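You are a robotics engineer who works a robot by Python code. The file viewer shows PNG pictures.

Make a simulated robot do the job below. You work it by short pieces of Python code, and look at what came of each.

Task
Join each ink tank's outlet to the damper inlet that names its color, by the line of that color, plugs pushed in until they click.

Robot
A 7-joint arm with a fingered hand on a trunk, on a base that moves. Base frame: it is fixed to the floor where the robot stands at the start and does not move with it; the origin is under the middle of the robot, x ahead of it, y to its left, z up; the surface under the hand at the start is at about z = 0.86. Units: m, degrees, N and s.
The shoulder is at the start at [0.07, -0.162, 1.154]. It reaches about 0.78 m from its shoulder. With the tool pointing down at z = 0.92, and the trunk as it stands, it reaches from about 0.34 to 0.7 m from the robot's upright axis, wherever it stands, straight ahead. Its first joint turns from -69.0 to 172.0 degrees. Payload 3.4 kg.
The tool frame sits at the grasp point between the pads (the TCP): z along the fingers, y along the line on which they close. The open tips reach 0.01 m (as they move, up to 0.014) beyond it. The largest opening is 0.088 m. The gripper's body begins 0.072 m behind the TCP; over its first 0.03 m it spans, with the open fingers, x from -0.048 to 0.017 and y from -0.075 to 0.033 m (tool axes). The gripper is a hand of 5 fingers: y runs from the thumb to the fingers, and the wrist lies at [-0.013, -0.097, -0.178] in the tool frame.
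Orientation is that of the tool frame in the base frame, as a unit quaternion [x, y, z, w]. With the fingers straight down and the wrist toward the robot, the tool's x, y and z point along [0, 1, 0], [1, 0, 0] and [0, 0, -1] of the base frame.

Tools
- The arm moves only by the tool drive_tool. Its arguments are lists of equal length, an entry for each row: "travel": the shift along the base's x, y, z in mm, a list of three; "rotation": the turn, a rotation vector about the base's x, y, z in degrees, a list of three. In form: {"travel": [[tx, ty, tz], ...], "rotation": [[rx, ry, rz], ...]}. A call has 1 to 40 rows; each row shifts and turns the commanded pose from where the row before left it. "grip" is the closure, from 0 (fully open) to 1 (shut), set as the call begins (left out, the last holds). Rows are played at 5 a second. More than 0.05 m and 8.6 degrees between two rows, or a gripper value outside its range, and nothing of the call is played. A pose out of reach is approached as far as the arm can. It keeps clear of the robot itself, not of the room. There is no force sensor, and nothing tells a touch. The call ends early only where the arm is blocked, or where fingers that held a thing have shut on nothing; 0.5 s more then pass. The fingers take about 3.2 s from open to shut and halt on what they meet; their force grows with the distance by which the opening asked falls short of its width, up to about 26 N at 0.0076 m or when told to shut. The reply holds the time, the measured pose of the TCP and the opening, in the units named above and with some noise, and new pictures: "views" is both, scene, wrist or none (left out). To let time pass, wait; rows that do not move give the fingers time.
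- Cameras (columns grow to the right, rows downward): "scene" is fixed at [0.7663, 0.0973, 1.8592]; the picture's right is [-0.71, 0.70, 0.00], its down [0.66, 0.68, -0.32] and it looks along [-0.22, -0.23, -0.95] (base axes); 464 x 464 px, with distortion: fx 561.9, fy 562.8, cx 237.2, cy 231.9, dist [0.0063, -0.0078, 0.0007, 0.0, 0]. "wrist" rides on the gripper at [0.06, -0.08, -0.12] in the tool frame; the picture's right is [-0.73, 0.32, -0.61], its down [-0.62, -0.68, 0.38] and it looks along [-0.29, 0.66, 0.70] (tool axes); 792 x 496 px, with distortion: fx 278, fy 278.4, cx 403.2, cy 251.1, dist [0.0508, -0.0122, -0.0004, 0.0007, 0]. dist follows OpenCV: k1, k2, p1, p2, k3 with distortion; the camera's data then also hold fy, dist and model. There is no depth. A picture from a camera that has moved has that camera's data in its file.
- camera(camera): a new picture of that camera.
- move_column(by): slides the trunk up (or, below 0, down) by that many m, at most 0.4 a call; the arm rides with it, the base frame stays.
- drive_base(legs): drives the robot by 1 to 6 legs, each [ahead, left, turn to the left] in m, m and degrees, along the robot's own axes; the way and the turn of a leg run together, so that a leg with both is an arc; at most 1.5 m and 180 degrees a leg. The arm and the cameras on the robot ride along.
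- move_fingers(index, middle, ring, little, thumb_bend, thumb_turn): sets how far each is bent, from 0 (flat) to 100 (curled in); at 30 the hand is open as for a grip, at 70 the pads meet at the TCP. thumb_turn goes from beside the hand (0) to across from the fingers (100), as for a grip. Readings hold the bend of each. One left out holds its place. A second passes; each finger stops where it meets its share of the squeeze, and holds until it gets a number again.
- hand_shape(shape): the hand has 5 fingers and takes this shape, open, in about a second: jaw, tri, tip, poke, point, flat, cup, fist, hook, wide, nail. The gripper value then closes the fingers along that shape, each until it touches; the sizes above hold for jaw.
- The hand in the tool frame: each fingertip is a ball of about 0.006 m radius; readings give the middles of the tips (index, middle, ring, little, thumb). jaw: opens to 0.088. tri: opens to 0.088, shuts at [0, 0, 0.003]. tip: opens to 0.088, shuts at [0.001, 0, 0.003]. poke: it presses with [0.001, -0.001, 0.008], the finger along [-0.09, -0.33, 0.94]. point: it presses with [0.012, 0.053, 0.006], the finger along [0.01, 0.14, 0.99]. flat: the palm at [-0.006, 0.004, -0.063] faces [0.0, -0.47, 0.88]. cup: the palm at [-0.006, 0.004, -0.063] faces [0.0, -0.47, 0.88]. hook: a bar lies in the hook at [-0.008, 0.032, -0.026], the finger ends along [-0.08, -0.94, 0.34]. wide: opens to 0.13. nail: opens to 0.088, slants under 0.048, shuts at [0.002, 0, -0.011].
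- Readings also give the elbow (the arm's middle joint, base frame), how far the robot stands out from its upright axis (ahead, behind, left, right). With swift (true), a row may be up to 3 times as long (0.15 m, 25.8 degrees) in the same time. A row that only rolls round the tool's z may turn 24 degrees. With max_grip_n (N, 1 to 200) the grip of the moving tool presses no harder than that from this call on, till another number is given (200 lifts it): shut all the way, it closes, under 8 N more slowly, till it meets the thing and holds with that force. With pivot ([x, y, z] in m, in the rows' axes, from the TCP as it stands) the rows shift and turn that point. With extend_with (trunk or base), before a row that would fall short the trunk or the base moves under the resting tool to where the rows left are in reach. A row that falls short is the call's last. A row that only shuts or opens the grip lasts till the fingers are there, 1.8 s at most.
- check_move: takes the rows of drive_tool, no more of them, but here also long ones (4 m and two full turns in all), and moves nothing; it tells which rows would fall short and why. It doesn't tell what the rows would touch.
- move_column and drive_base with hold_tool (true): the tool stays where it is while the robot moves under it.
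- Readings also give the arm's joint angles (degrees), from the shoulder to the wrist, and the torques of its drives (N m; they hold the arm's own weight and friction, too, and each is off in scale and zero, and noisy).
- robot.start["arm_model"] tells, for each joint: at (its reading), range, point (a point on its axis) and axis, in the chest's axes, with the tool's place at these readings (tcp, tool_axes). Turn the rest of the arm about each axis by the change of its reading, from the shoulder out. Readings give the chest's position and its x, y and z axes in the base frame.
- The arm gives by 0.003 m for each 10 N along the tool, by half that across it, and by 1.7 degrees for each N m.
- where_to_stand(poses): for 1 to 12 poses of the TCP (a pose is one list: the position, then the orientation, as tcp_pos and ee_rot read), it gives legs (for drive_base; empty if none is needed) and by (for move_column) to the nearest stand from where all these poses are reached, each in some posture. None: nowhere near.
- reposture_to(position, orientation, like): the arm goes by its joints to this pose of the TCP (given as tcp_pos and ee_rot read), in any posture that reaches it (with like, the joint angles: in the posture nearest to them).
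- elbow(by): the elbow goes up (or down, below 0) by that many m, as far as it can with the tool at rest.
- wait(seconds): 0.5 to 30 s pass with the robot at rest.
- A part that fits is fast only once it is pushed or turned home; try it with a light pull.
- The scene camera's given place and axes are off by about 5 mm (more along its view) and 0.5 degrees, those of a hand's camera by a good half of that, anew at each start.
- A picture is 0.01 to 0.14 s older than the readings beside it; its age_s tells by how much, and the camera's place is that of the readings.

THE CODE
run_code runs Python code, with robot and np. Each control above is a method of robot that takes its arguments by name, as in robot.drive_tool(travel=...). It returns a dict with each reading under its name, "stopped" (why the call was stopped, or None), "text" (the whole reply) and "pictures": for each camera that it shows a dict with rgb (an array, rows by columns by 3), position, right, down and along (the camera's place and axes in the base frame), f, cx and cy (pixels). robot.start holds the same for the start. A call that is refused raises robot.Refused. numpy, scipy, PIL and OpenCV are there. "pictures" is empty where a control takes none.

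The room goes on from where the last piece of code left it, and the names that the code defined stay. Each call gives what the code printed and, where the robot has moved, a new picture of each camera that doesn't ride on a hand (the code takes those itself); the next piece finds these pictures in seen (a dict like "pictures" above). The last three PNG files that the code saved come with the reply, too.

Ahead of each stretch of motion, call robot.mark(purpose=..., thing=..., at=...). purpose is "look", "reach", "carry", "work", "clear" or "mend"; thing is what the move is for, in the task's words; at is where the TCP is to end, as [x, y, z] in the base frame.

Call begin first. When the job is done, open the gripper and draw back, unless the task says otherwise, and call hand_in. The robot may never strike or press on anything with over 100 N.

Request:
begin()

```text
The code runs in /workdir/runs/start0.
time_s: 0.0
tcp_pos: [0.4968, -0.2324, 1.1479]
ee_rot: [0.707, 0.707, 0.0, -0.001]
finger_gap: 0.0876
shape: jaw
bend: [30.0, 30.0, 30.0, 30.0, 30.0, 97.0]
fingertips: [[0.0057, 0.0489, 0.0014], [-0.009, 0.0501, 0.0028], [-0.0236, 0.0501, 0.0002], [-0.0365, 0.0481, -0.0165], [-0.0008, -0.0498, 0.0007]]
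joint angles: [122.9, 60.6, -96.8, 108.8, -95.3, 80.9, -131.3]
joint torques: [9.27, -4.57, 3.88, -2.03, -0.49, -0.31, 0.03]
elbow: [0.2208, -0.4148, 1.251]
trunk travel left (down, up): [-0.64, 0.3]
robot x, y, heading: [-0.0018, 0.0009, 0.1]
stands out: [0.561, 0.261, 0.261, 0.486]
chest position: [0.0005, -0.0011, 1.154]
chest axes: [[1.0, 0.0, -0.0006], [0.0, 1.0, 0.002], [0.0006, -0.002, 1.0]]
at 0 s; pictures: scene
```

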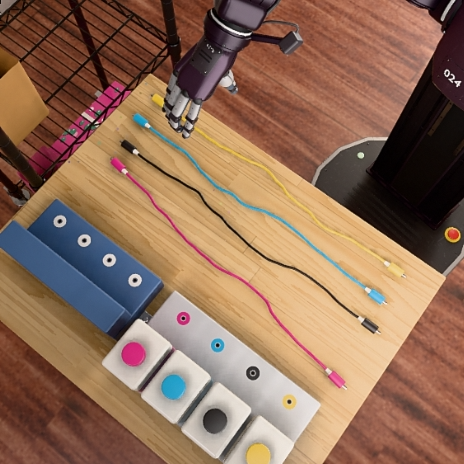

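```python
from PIL import Image
import json
print({k:v for k,v in robot.start.items() if k not in('pictures',)})
s=robot.camera(camera='scene'); w=robot.camera(camera='wrist')
for r in (s,w):
    for k,p in r['pictures'].items():
        print(k,{a:b for a,b in p.items() if a!='rgb'})
Image.fromarray(s['pictures']['scene']['rgb']).resize((1392,1392),Image.LANCZOS).save('s.png')
Image.fromarray(w['pictures']['wrist']['rgb']).resize((1584,992),Image.LANCZOS).save('w.png')
```

```text
{'stopped': None, 'text': 'time_s: 0.0\ntcp_pos: [0.4968, -0.2324, 1.1479]\nee_rot: [0.707, 0.707, 0.0, -0.001]\nfinger_gap: 0.0876\nshape: jaw\nbend: [30.0, 30.0, 30.0, 30.0, 30.0, 97.0]\nfingertips: [[0.0057, 0.0489, 0.0014], [-0.009, 0.0501, 0.0028], [-0.0236, 0.0501, 0.0002], [-0.0365, 0.0481, -0.0165], [-0.0008, -0.0498, 0.0007]]\njoint angles: [122.9, 60.6, -96.8, 108.8, -95.3, 80.9, -131.3]\njoint torques: [9.27, -4.57, 3.88, -2.03, -0.49, -0.31, 0.03]\nelbow: [0.2208, -0.4148, 1.251]\ntrunk travel left (down, up): [-0.64, 0.3]\nrobot x, y, heading: [-0.0018, 0.0009, 0.1]\nstands out: [0.561, 0.261, 0.261, 0.486]\nchest position: [0.0005, -0.0011, 1.154]\nchest axes: [[1.0, 0.0, -0.0006], [0.0, 1.0, 0.002], [0.0006, -0.002, 1.0]]', 'time_s': 0.0, 'tcp_pos': [0.4968, -0.2324, 1.1479], 'ee_rot': [0.707, 0.707, 0.0, -0.001], 'finger_gap': 0.0876, 'shape': 'jaw', 'bend': [30.0, 30.0, 30.0, 30.0, 30.0, 97.0], 'fingertips': [[0.0057, 0.0489, 0.0014], [-0.009, 0.0501, 0.0028], [-0.0236, 0.0501, 0.0002], [-0.0365, 0.0481, -0.0165], [-0.0008, -0.0498, 0.0007]], 'joint angles': [122.9, 60.6, -96.8, 108.8, -95.3, 80.9, -131.3], 'joint torques': [9.27, -4.57, 3.88, -2.03, -0.49, -0.31, 0.03], 'elbow': [0.2208, -0.4148, 1.251], 'trunk travel left (down, up)': [-0.64, 0.3], 'robot x, y, heading': [-0.0018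, 0.0009, 0.1], 'stands out': [0.561, 0.261, 0.261, 0.486], 'chest position': [0.0005, -0.0011, 1.154], 'chest axes': [[1.0, 0.0, -0.0006], [0.0, 1.0, 0.002], [0.0006, -0.002, 1.0]], 'arm_model': {'at': [122.85, 60.59, -96.81, 108.78, -95.35, 80.85, -131.26], 'range': [[-66.0, 170.0], [-23.0, 147.0], [-147.0, 147.0], [2.0, 144.0], [-164.0, 164.0], [-81.0, 81.0], [-172.0, 172.0]], 'point': [[0.0693, -0.0928, 0.0002], [0.0693, -0.1594, 0.0004], [0.1076, -0.24, 0.0252], [0.2193, -0.4144, 0.0938], [0.2891, -0.3714, 0.1264], [0.3985, -0.2395, 0.1731], [0.4316, -0.2396, 0.1292]], 'axis': [[0.0, -1.0, 0.002], [0.543, -0.0017, -0.8397], [0.4124, -0.8706, 0.2684], [-0.4524, 0.06, 0.8898], [0.6158, 0.7427, 0.263], [-0.6, 0.6585, -0.4543], [0.602, -0.0023, -0.7985]], 'slides': [False, False, False, False, False, False, False], 'tcp': [0.4954, -0.2274, -0.0047], 'tool_axes': [[0.0003, 1.0, -0.0027], [1.0, -0.0003, 0.0002], [0.0002, -0.0027, -1.0]]}}
scene {'position': array([0.7663, 0.0973, 1.8592]), 'right': array([-0.7149,  0.6992,  0.    ]), 'down': array([ 0.6631,  0.678 , -0.3172]), 'along': array([-0.2218, -0.2268, -0.9484]), 'f': 561.9, 'cx': 237.2, 'cy': 231.9, 'fy': 562.8, 'dist': array([ 0.0063, -0.0078,  0.0007,  0.    ,  0.    ]), 'model': 'radial', 'age_s': 0.125}
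wrist {'position': array([ 0.4164, -0.1735,  1.2686]), 'right': array([ 0.3229, -0.7266,  0.6064]), 'down': array([-0.682 , -0.6229, -0.3833]), 'along': array([ 0.6562, -0.2899, -0.6967]), 'f': 278.0, 'cx': 403.2, 'cy': 251.1, 'fy': 278.4, 'dist': array([ 0.0508, -0.0122, -0.0004,  0.0007,  0.    ]), 'model': 'radial', 'age_s': 0.127}
at 0 s; pictures: s.png, w.png
```

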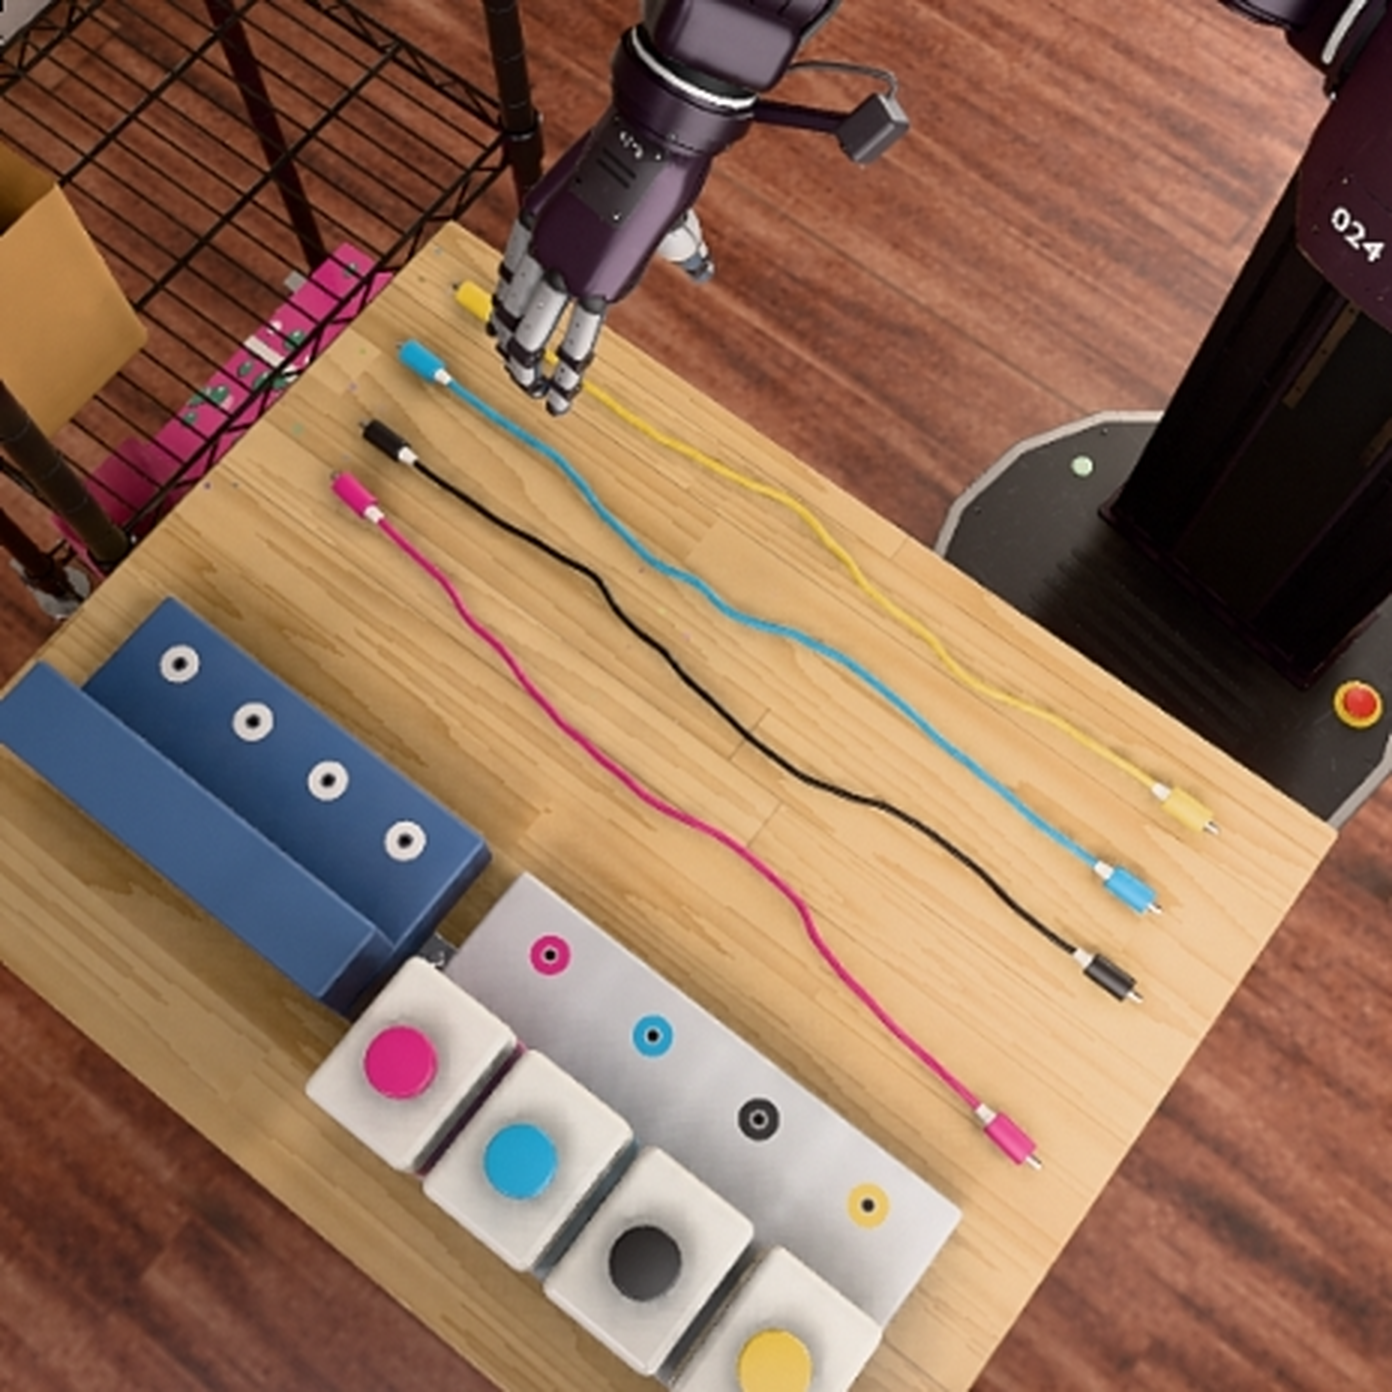

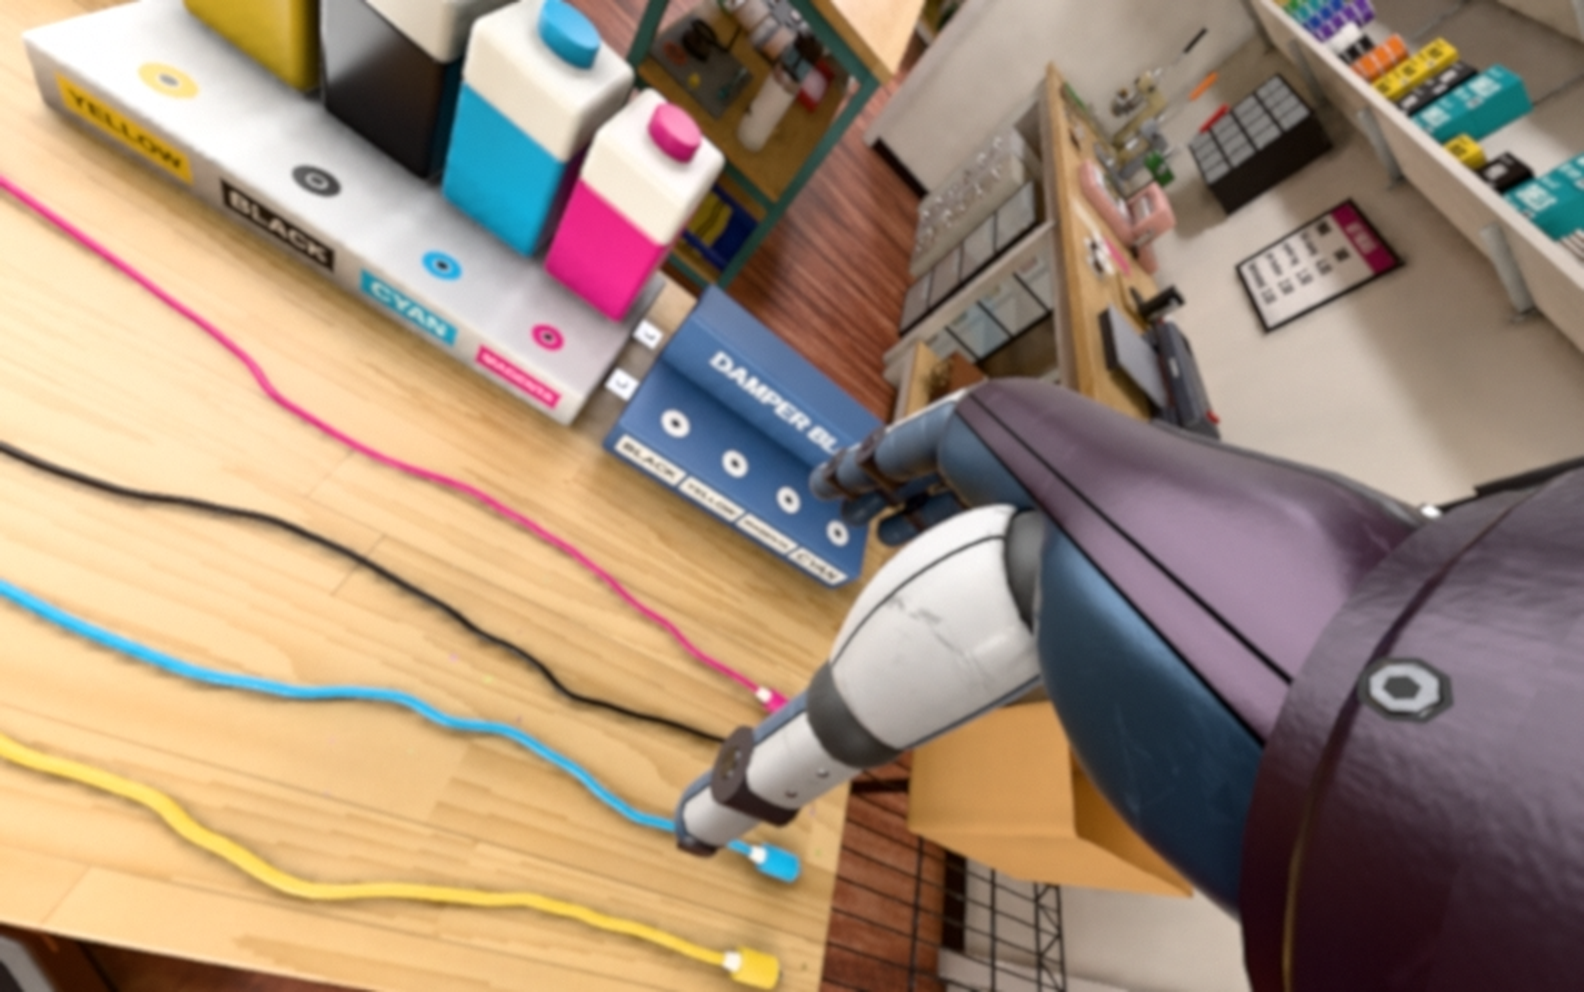

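```python
import cv2
from scipy.spatial.transform import Rotation as Ro
S0=s['pictures']['scene']; W0=w['pictures']['wrist']
def K(p): return np.array([[p['f'],0,p['cx']],[0,p['fy'],p['cy']],[0,0,1.]])
def Rc(p):
    M=np.array([p['right'],p['down'],p['along']]).T
    u,_,vt=np.linalg.svd(M); return u@vt
def ray(p,uv):
    n=cv2.undistortPoints(np.array([[uv]],float),K(p),np.array(p['dist']))[0,0]
    d=Rc(p)@np.array([n[0],n[1],1]); return np.array(p['position']),d/np.linalg.norm(d)
def onz(p,uv,z):
    o,d=ray(p,uv); return o+d*(z-o[2])/d[2]
def proj(p,X):
    X=np.atleast_2d(X).astype(float); c=(X-p['position'])@Rc(p)
    return cv2.projectPoints(c,np.zeros(3),np.zeros(3),K(p),np.array(p['dist']))[0][:,0]
def tri(obs):
    A=np.zeros((3,3));b=np.zeros(3);rs=[ray(p,uv) for p,uv in obs]
    for o,d in rs:
        M=np.eye(3)-np.outer(d,d);A+=M;b+=M@o
    X=np.linalg.solve(A,b)
    return X,[round(float(np.linalg.norm(np.cross(X-o,d)))*1000,1) for o,d in rs]
def crop(p,x0,y0,x1,y1,k,name,grid=10):
    rgb=p['rgb'] if isinstance(p,dict) else p
    im=np.ascontiguousarray(np.clip(rgb[y0:y1,x0:x1],0,255).astype(np.uint8))
    im=cv2.resize(im,None,fx=k,fy=k,interpolation=cv2.INTER_CUBIC)
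    if grid:
        for x in range((x0//grid+1)*grid,x1,grid):
            X=int((x-x0+.5)*k); cv2.line(im,(X,0),(X,8),(0,255,0),1); cv2.putText(im,str(x),(X-12,20),0,.4,(0,255,0),1)
        for y in range((y0//grid+1)*grid,y1,grid):
            Y=int((y-y0+.5)*k); cv2.line(im,(0,Y),(8,Y),(0,255,0),1); cv2.putText(im,str(y),(10,Y+4),0,.4,(0,255,0),1)
    if name: Image.fromarray(im).save(name)
    return im
def avg(cam,n=6):
    ps=[robot.camera(camera=cam)['pictures'][cam] for i in range(n)]
    p=dict(ps[-1]); p['rgb']=np.mean([q['rgb'].astype(float) for q in ps],0)
    for k in('position','right','down','along'): p[k]=np.mean([q[k] for q in ps],0)
    return p
S0=avg('scene',8);W0=avg('wrist',8)
crop(W0,260,130,460,310,6,'a.png')
crop(S0,100,80,190,190,10,'b.png')
crop(S0,310,250,420,400,8,'c.png')
```

```text
at 0 s; pictures: a.png, b.png, c.png
```

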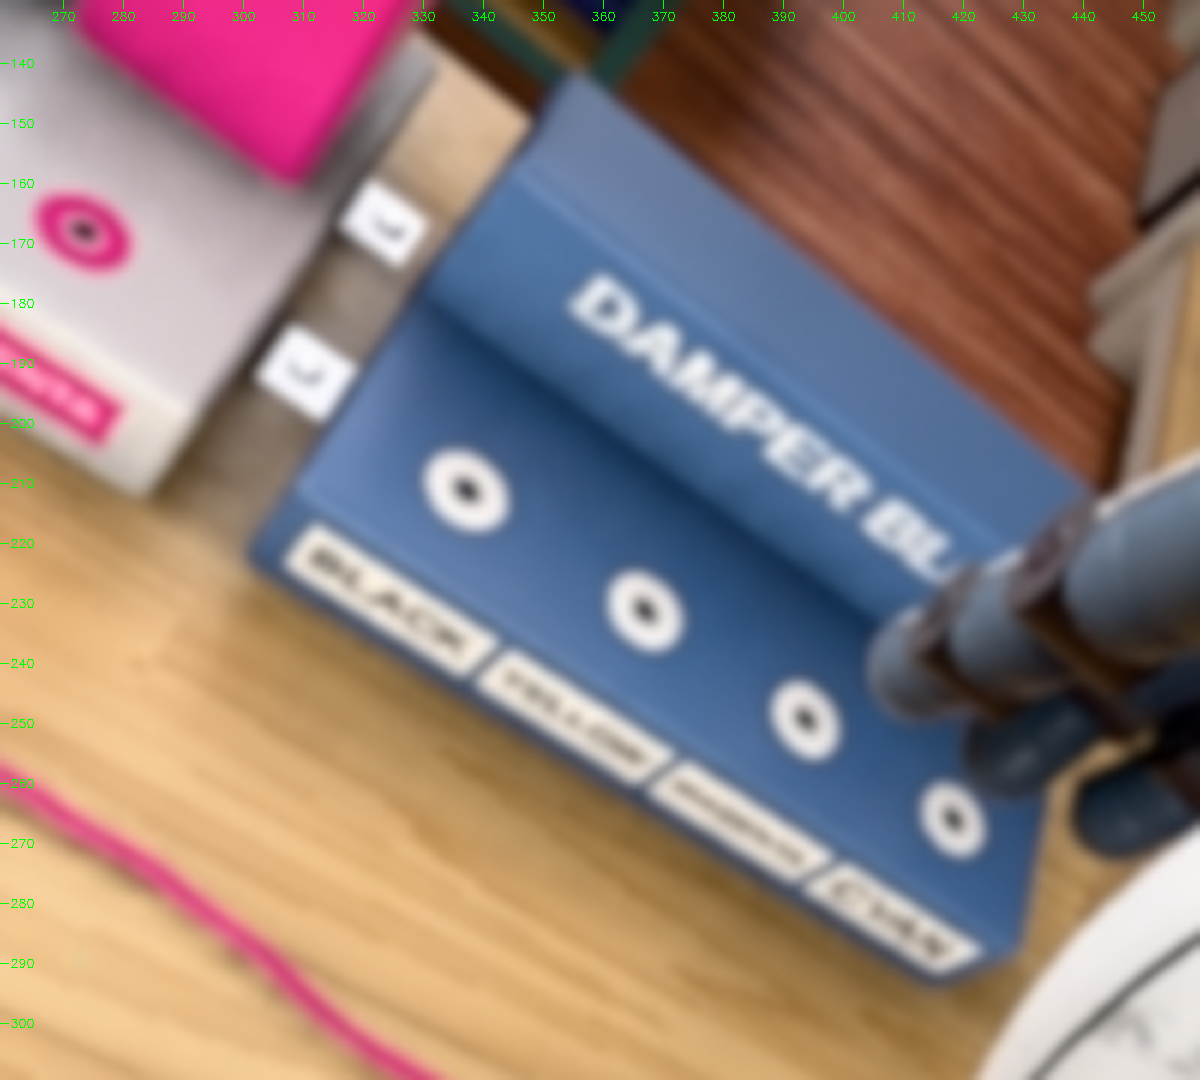

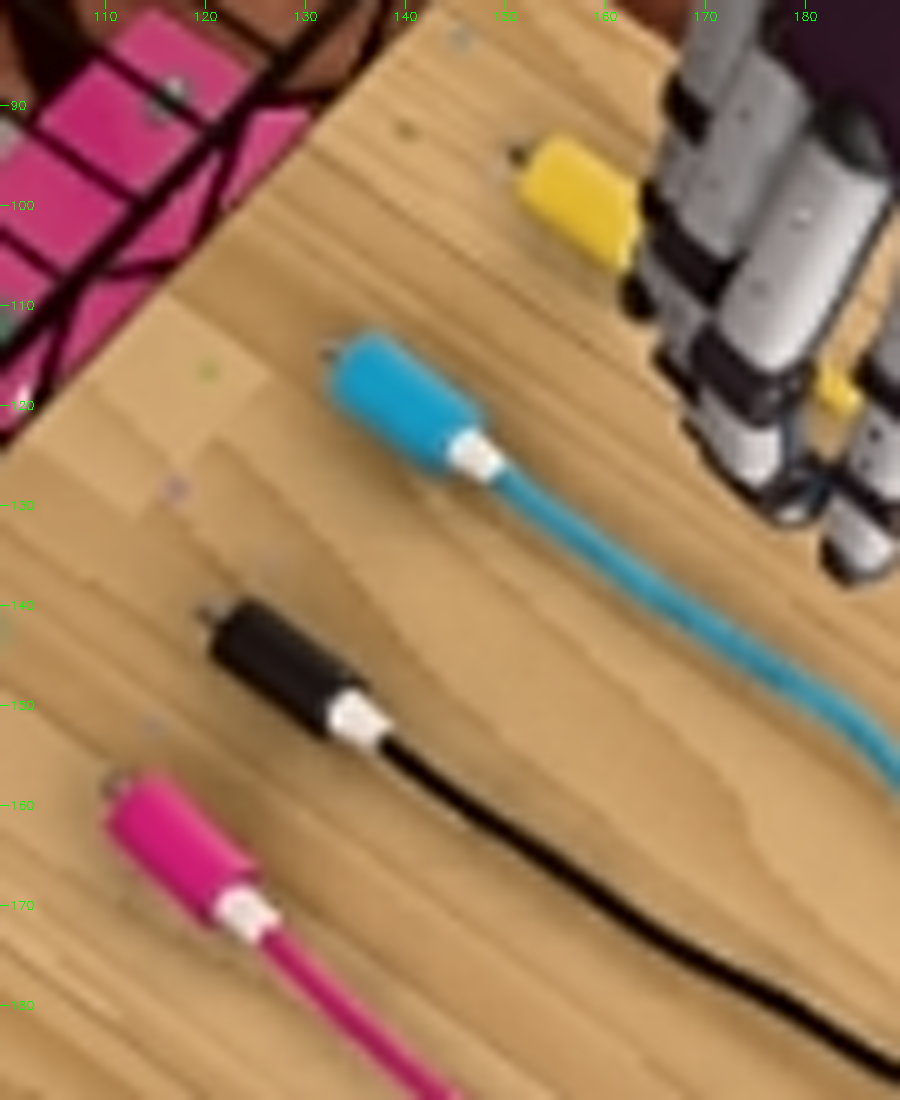

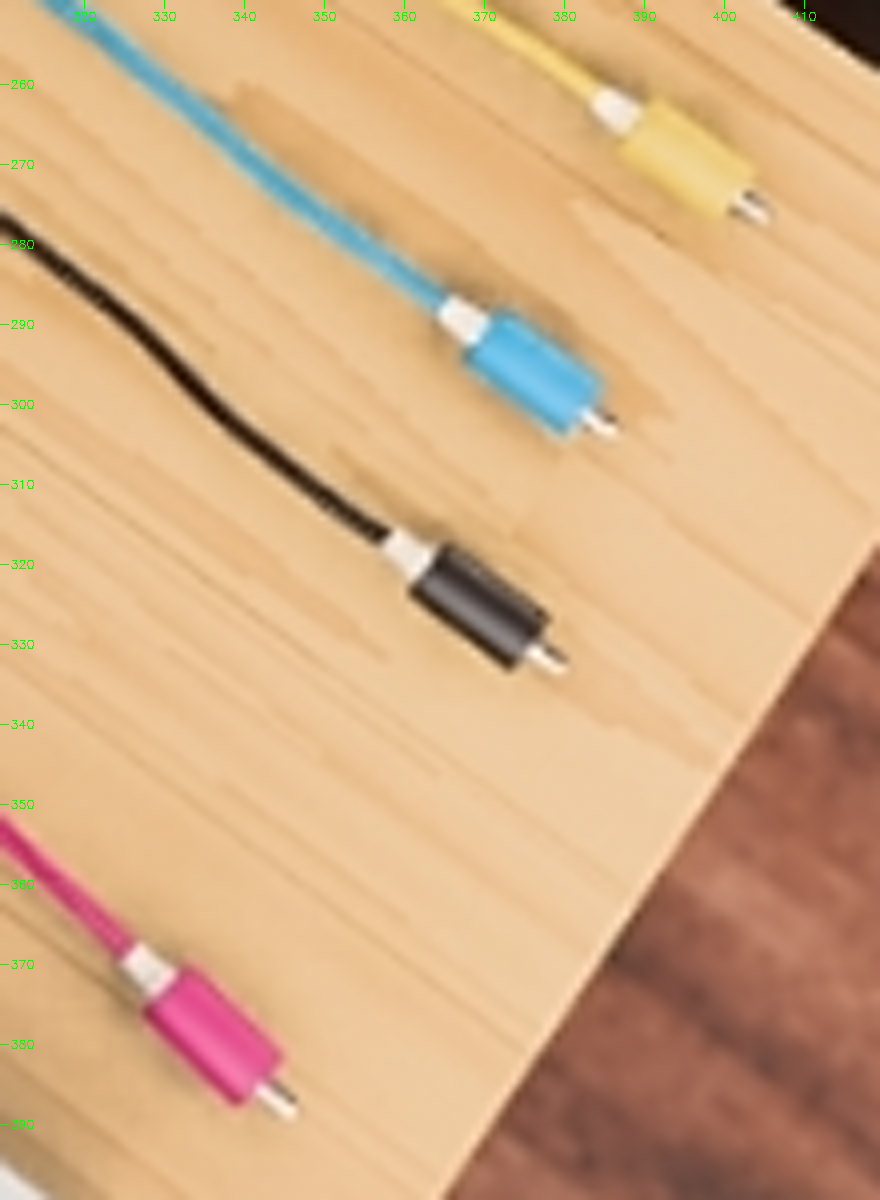

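```python
np.set_printoptions(precision=4,suppress=True,linewidth=150)
def darkc(p,uv,r=2.5):
    g=np.array(p['rgb'],float).max(2)
    u,v=uv
    for it in range(6):
        ys,xs=np.mgrid[int(v)-8:int(v)+9,int(u)-8:int(u)+9]
        d=np.hypot(xs-u,ys-v); m=np.clip(r+.5-d,0,1)
        G=g[ys,xs]; wv=np.clip(np.percentile(G[d<=r+.5],75)-G,0,None)*m
        u,v=(wv*xs).sum()/wv.sum(),(wv*ys).sum()/wv.sum()
    return np.array([u,v])
sc={'tY':(289,401.5),'tK':(252.5,372.7),'tC':(217.3,345),'tM':(183,318),'dK':(134.7,280),'dY':(109,259.7),'dM':(84,240.2),'dC':(59.5,220.8)}
wc={'tY':(84,39.5),'tK':(158,90),'tC':(220.5,132.5),'tM':(273.3,168),'dK':(337,211),'dY':(367,231.3),'dM':(393.7,249.3),'dC':(418.3,266)}
SK={};scu={};wcu={}
for k in sc:
    a=darkc(S0,sc[k],1.8); b=darkc(W0,wc[k],2.5); scu[k]=a;wcu[k]=b
    X,e=tri([(S0,a),(W0,b)]);SK[k]=X;print(k,a,b,X,e)
print('cyan collar',tri([(S0,(147,125)),(W0,(379,427))]))
print('mag collar',tri([(S0,(124.3,170.8)),(W0,(382,346.7))]))
for n,a,b in [('mag cap',(133.3,353.7),(337.5,64)),('cy cap',(173.3,386.7),(285,12)),('dam front left top',(163,284.5),(309,210.5)),('dam rear top left back',(107.5,331.5),(355.5,141.5)),('dam rear top left front',(125,310),(345,157.5)),('tray corner',(175,290.5),(291.5,198.5)),('tray corner2',(320,404),(12,18))]:
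    print(n,tri([(S0,a),(W0,b)]))
pl={'Y+':((388.8,264.9),(401.3,274),(405.6,276.7),(384,261.8)),'C+':((369.8,291.2),(382.2,300.7),(386.6,303.6),(365,287.8)),'K+':((363,320.4),(375.6,330),(380.3,333),(358,317)),'M+':((330.5,372.8),(342,384.6),(346.3,388.6),(325.9,368.3)),
'C-':((145.4,123.8),(134.6,115.6),(132,114.8),(149.3,126.5)),'K-':((133.6,150.3),(122.7,142),(120,141),(138,153.5)),'M-':((122.8,169.3),(112.8,159.6),(110.5,158),(126.5,173))}
for k,v in pl.items():
    P=[onz(S0,u,.868) for u in v]; print(k,'rear',P[0],'front',P[1],'len',np.linalg.norm(P[0]-P[1]),'pin',np.linalg.norm(P[2]-P[1]),'collar',np.linalg.norm(P[3]-P[0]))
for u in [(151,74),(445,277),(324,463),(0,222),(0,320),(180,463)]: print(u,onz(S0,u,.86))
crop(S0,0,190,330,464,4,'a.png',20)
crop(W0,0,0,370,230,4,'b.png',20)
crop(W0,330,330,430,496,7,'c.png',10)
```

```text
tY [288.9315 401.2543] [83.9627 39.6993] [0.6825 0.1383 0.9105] [5.0, 5.0]
tK [252.3447 372.7624] [158.4723  89.5713] [0.6938 0.0654 0.91  ] [4.7, 4.7]
tC [217.0855 344.8513] [220.6414 132.311 ] [ 0.7044 -0.0078  0.9083] [4.5, 4.5]
tM [182.9021 317.9225] [273.5309 168.0513] [ 0.7154 -0.0813  0.907 ] [4.0, 4.0]
dK [134.4815 279.8593] [337.3696 211.2626] [ 0.7316 -0.19    0.905 ] [3.0, 3.0]
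dY [108.8963 259.774 ] [367.0737 231.3316] [ 0.7403 -0.2497  0.9041] [2.5, 2.5]
dM [ 83.9019 240.0811] [393.8309 249.4471] [ 0.7489 -0.3093  0.9035] [2.0, 2.0]
dC [ 59.3703 220.9128] [418.4379 266.0694] [ 0.7576 -0.3693  0.9029] [1.4, 1.4]
cyan collar (array([ 0.5025, -0.4321,  0.8536]), [0.2, 0.2])
mag collar (array([ 0.6024, -0.3831,  0.8614]), [0.9, 0.9])
mag cap (array([ 0.808 , -0.067 ,  1.0473]), [3.0, 3.0])
cy cap (array([0.7971, 0.0066, 1.0504]), [3.4, 3.4])
dam front left top (array([ 0.7016, -0.1541,  0.8958]), [0.6, 0.6])
dam rear top left back (array([ 0.8194, -0.1393,  0.9671]), [1.6, 1.6])
dam rear top left front (array([ 0.777 , -0.1457,  0.9632]), [2.9, 2.9])
tray corner (array([ 0.6935, -0.1272,  0.9043]), [3.0, 3.0])
tray corner2 (array([0.6491, 0.1762, 0.9078]), [5.0, 5.0])
Y+ rear [0.3811 0.0988 0.868 ] front [0.3779 0.1258 0.868 ] len 0.027180005508656582 pin 0.008866872358847243 collar 0.010116208352759636
C+ rear [0.4426 0.1069 0.868 ] front [0.4398 0.1338 0.868 ] len 0.027036928442133637 pin 0.009064221371712403 collar 0.010259774339864913
K+ rear [0.4907 0.1332 0.868 ] front [0.4875 0.1599 0.868 ] len 0.026848248988131977 pin 0.00940708720203154 collar 0.0103376380206055
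M+ rear [0.5979 0.154  0.868 ] front [0.5983 0.1809 0.868 ] len 0.026909270051514382 pin 0.009525058509205287 collar 0.01061305963417536
C- rear [ 0.5067 -0.4291  0.868 ] front [ 0.51  -0.458  0.868] len 0.029104848056349227 pin 0.005599824421352038 collar 0.010054944533202955
K- rear [ 0.5618 -0.4014  0.868 ] front [ 0.5653 -0.43    0.868 ] len 0.028813332060675434 pin 0.00586952225642507 collar 0.011332867580468843
M- rear [ 0.6034 -0.3853  0.868 ] front [ 0.6039 -0.4145  0.868 ] len 0.029253391088788525 pin 0.00582477591104643 collar 0.010911792240734783
(151, 74) [ 0.4196 -0.5123  0.86  ]
(445, 277) [0.322  0.1853 0.86  ]
(324, 463) [0.7105 0.2446 0.86  ]
(0, 222) [ 0.8384 -0.4684  0.86  ]
(0, 320) [ 0.9498 -0.3189  0.86  ]
(180, 463) [0.88   0.0788 0.86  ]
at 0 s; pictures: a.png, b.png, c.png
```

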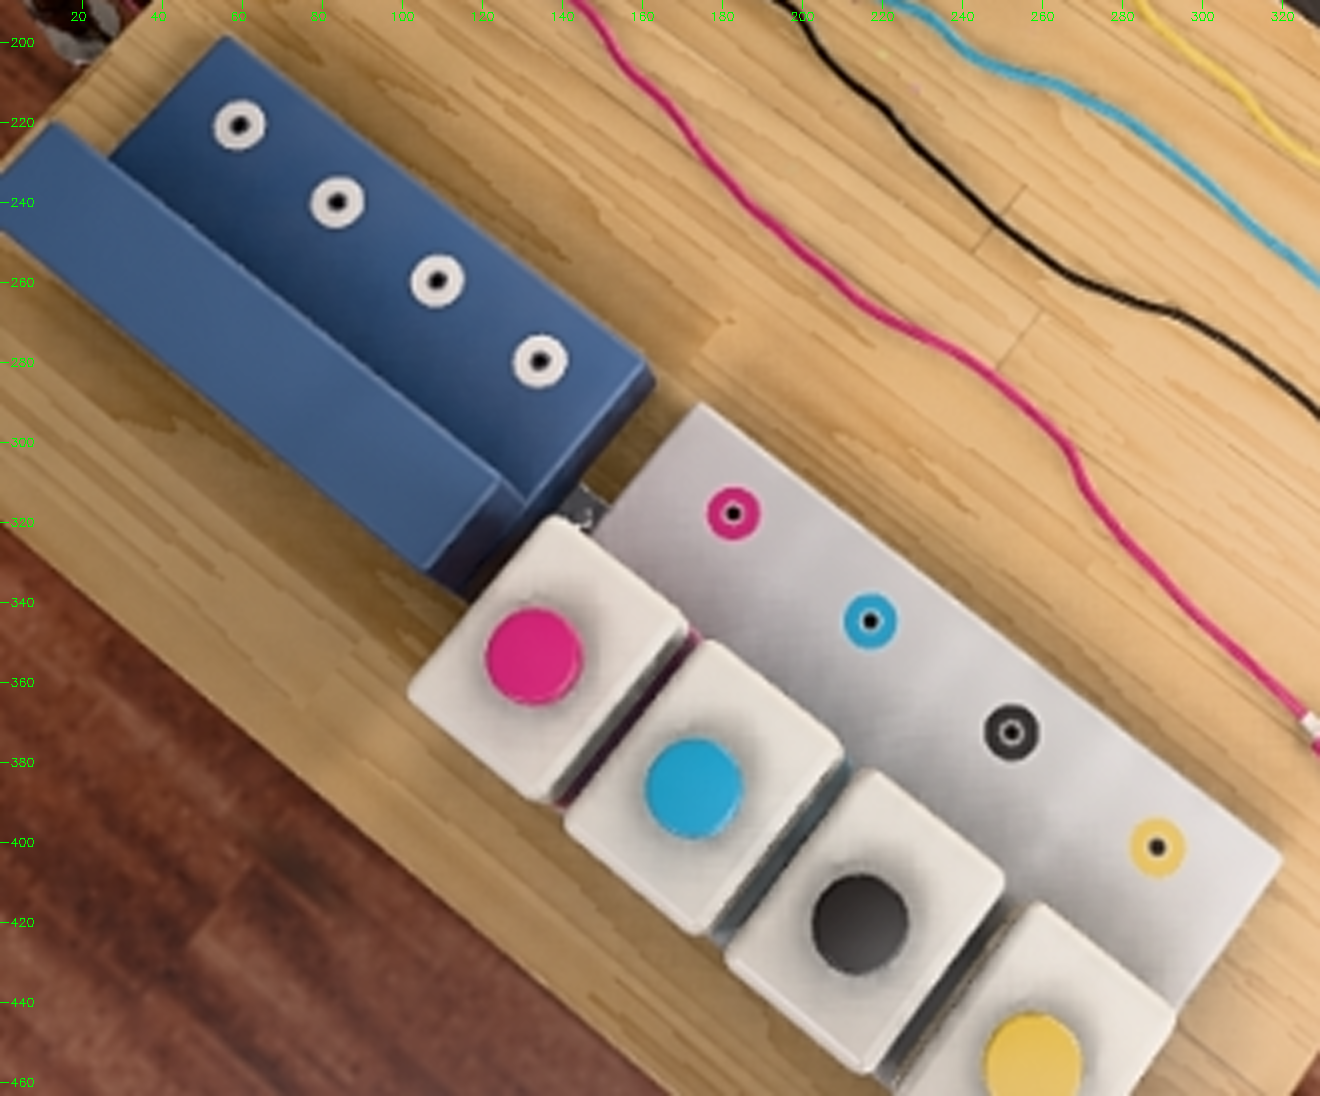

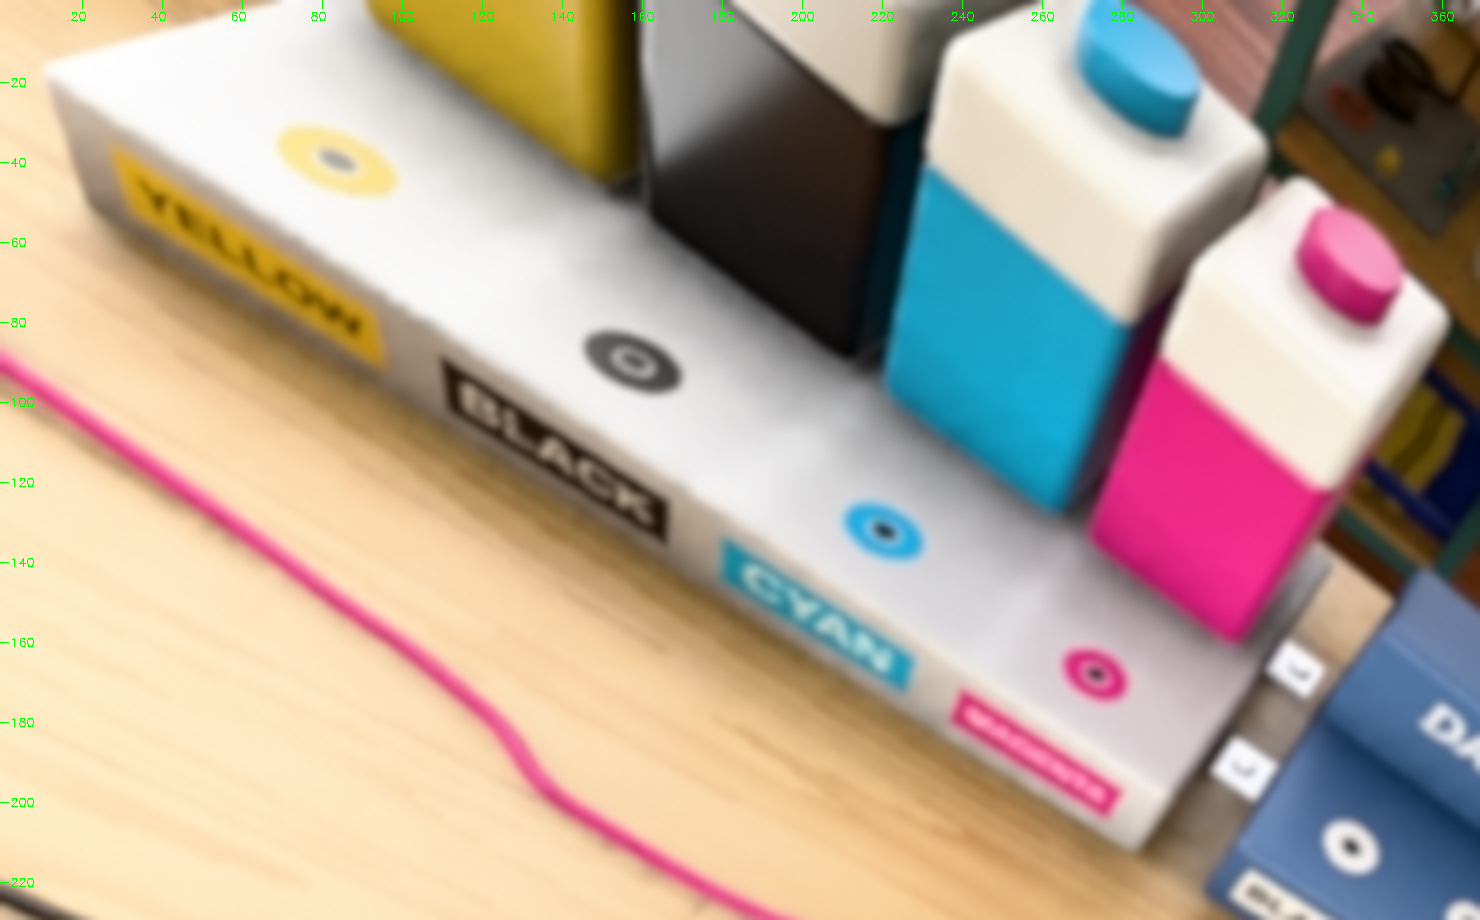

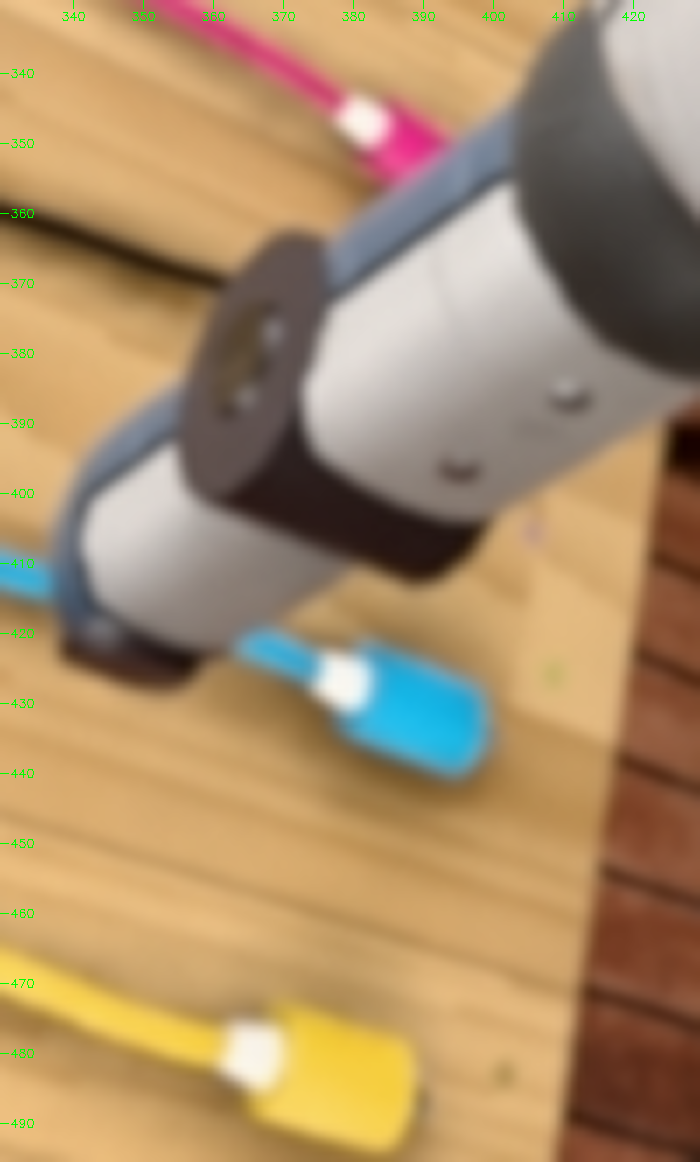

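```python
st=robot.start
R0=Ro.from_quat(st['ee_rot']).as_matrix(); p0=np.array(st['tcp_pos'])
print(w.keys()); print(w['text'])
camT=R0.T@(W0['position']-p0); camR=R0.T@Rc(W0); print(camT,camR.T)
im=W0['rgb'].copy()
tips=np.array(st['fingertips'])
print(proj(W0,p0+tips@R0.T)); print(proj(S0,p0+tips@R0.T))
crop(W0,320,170,560,440,5,'a.png',10)
crop(S0,150,0,310,150,8,'b.png',10)
am=st['arm_model']
def fk(q,dz=0):
    Rm=np.eye(3);t=np.zeros(3);pts=[];axs=[]
    for i in range(7):
        a=np.array(am['axis'][i]);a=a/np.linalg.norm(a);p=np.array(am['point'][i])
        pts.append(Rm@p+t);axs.append(Rm@a)
        Ri=Ro.from_rotvec(a*np.radians(q[i]-am['at'][i])).as_matrix()
        t=t+Rm@(p-Ri@p);Rm=Rm@Ri
    C=np.array(st['chest axes']).T;c=np.array(st['chest position'])+[0,0,dz]
    return C@(Rm@am['tcp']+t)+c, C@Rm@np.array(am['tool_axes']).T, np.array(pts)@C.T+c, np.array(axs)@C.T
P,Rm,pts,axs=fk(am['at']);print(P,Rm);print((pts-P)@Rm)
```

```text
dict_keys(['stopped', 'text', 'taken', 'pictures'])
taken
[ 0.0591 -0.0806 -0.1205] [[-0.7258  0.322  -0.6079]
 [-0.6234 -0.6815  0.3833]
 [-0.2908  0.6572  0.6953]]
[[412.6821 238.7391]
 [427.2139 252.0523]
 [444.423  263.6962]
 [475.1009 268.8946]
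 [356.3109 396.4087]]
[[188.7593 133.3236]
 [181.232  127.7534]
 [174.1493 120.3605]
 [167.7401 107.6749]
 [235.2764  87.9708]]
[ 0.4959 -0.2285  1.1485] [[ 0.0003  1.     -0.0004]
 [ 1.     -0.0003 -0.0007]
 [-0.0007 -0.0004 -1.    ]]
[[ 0.1345 -0.4261 -0.0053]
 [ 0.0679 -0.4261 -0.0054]
 [-0.0128 -0.3878 -0.0299]
 [-0.1873 -0.276  -0.0981]
 [-0.1444 -0.2062 -0.1308]
 [-0.0126 -0.0969 -0.1778]
 [-0.0126 -0.0638 -0.1339]]
at 0 s; pictures: a.png, b.png
```

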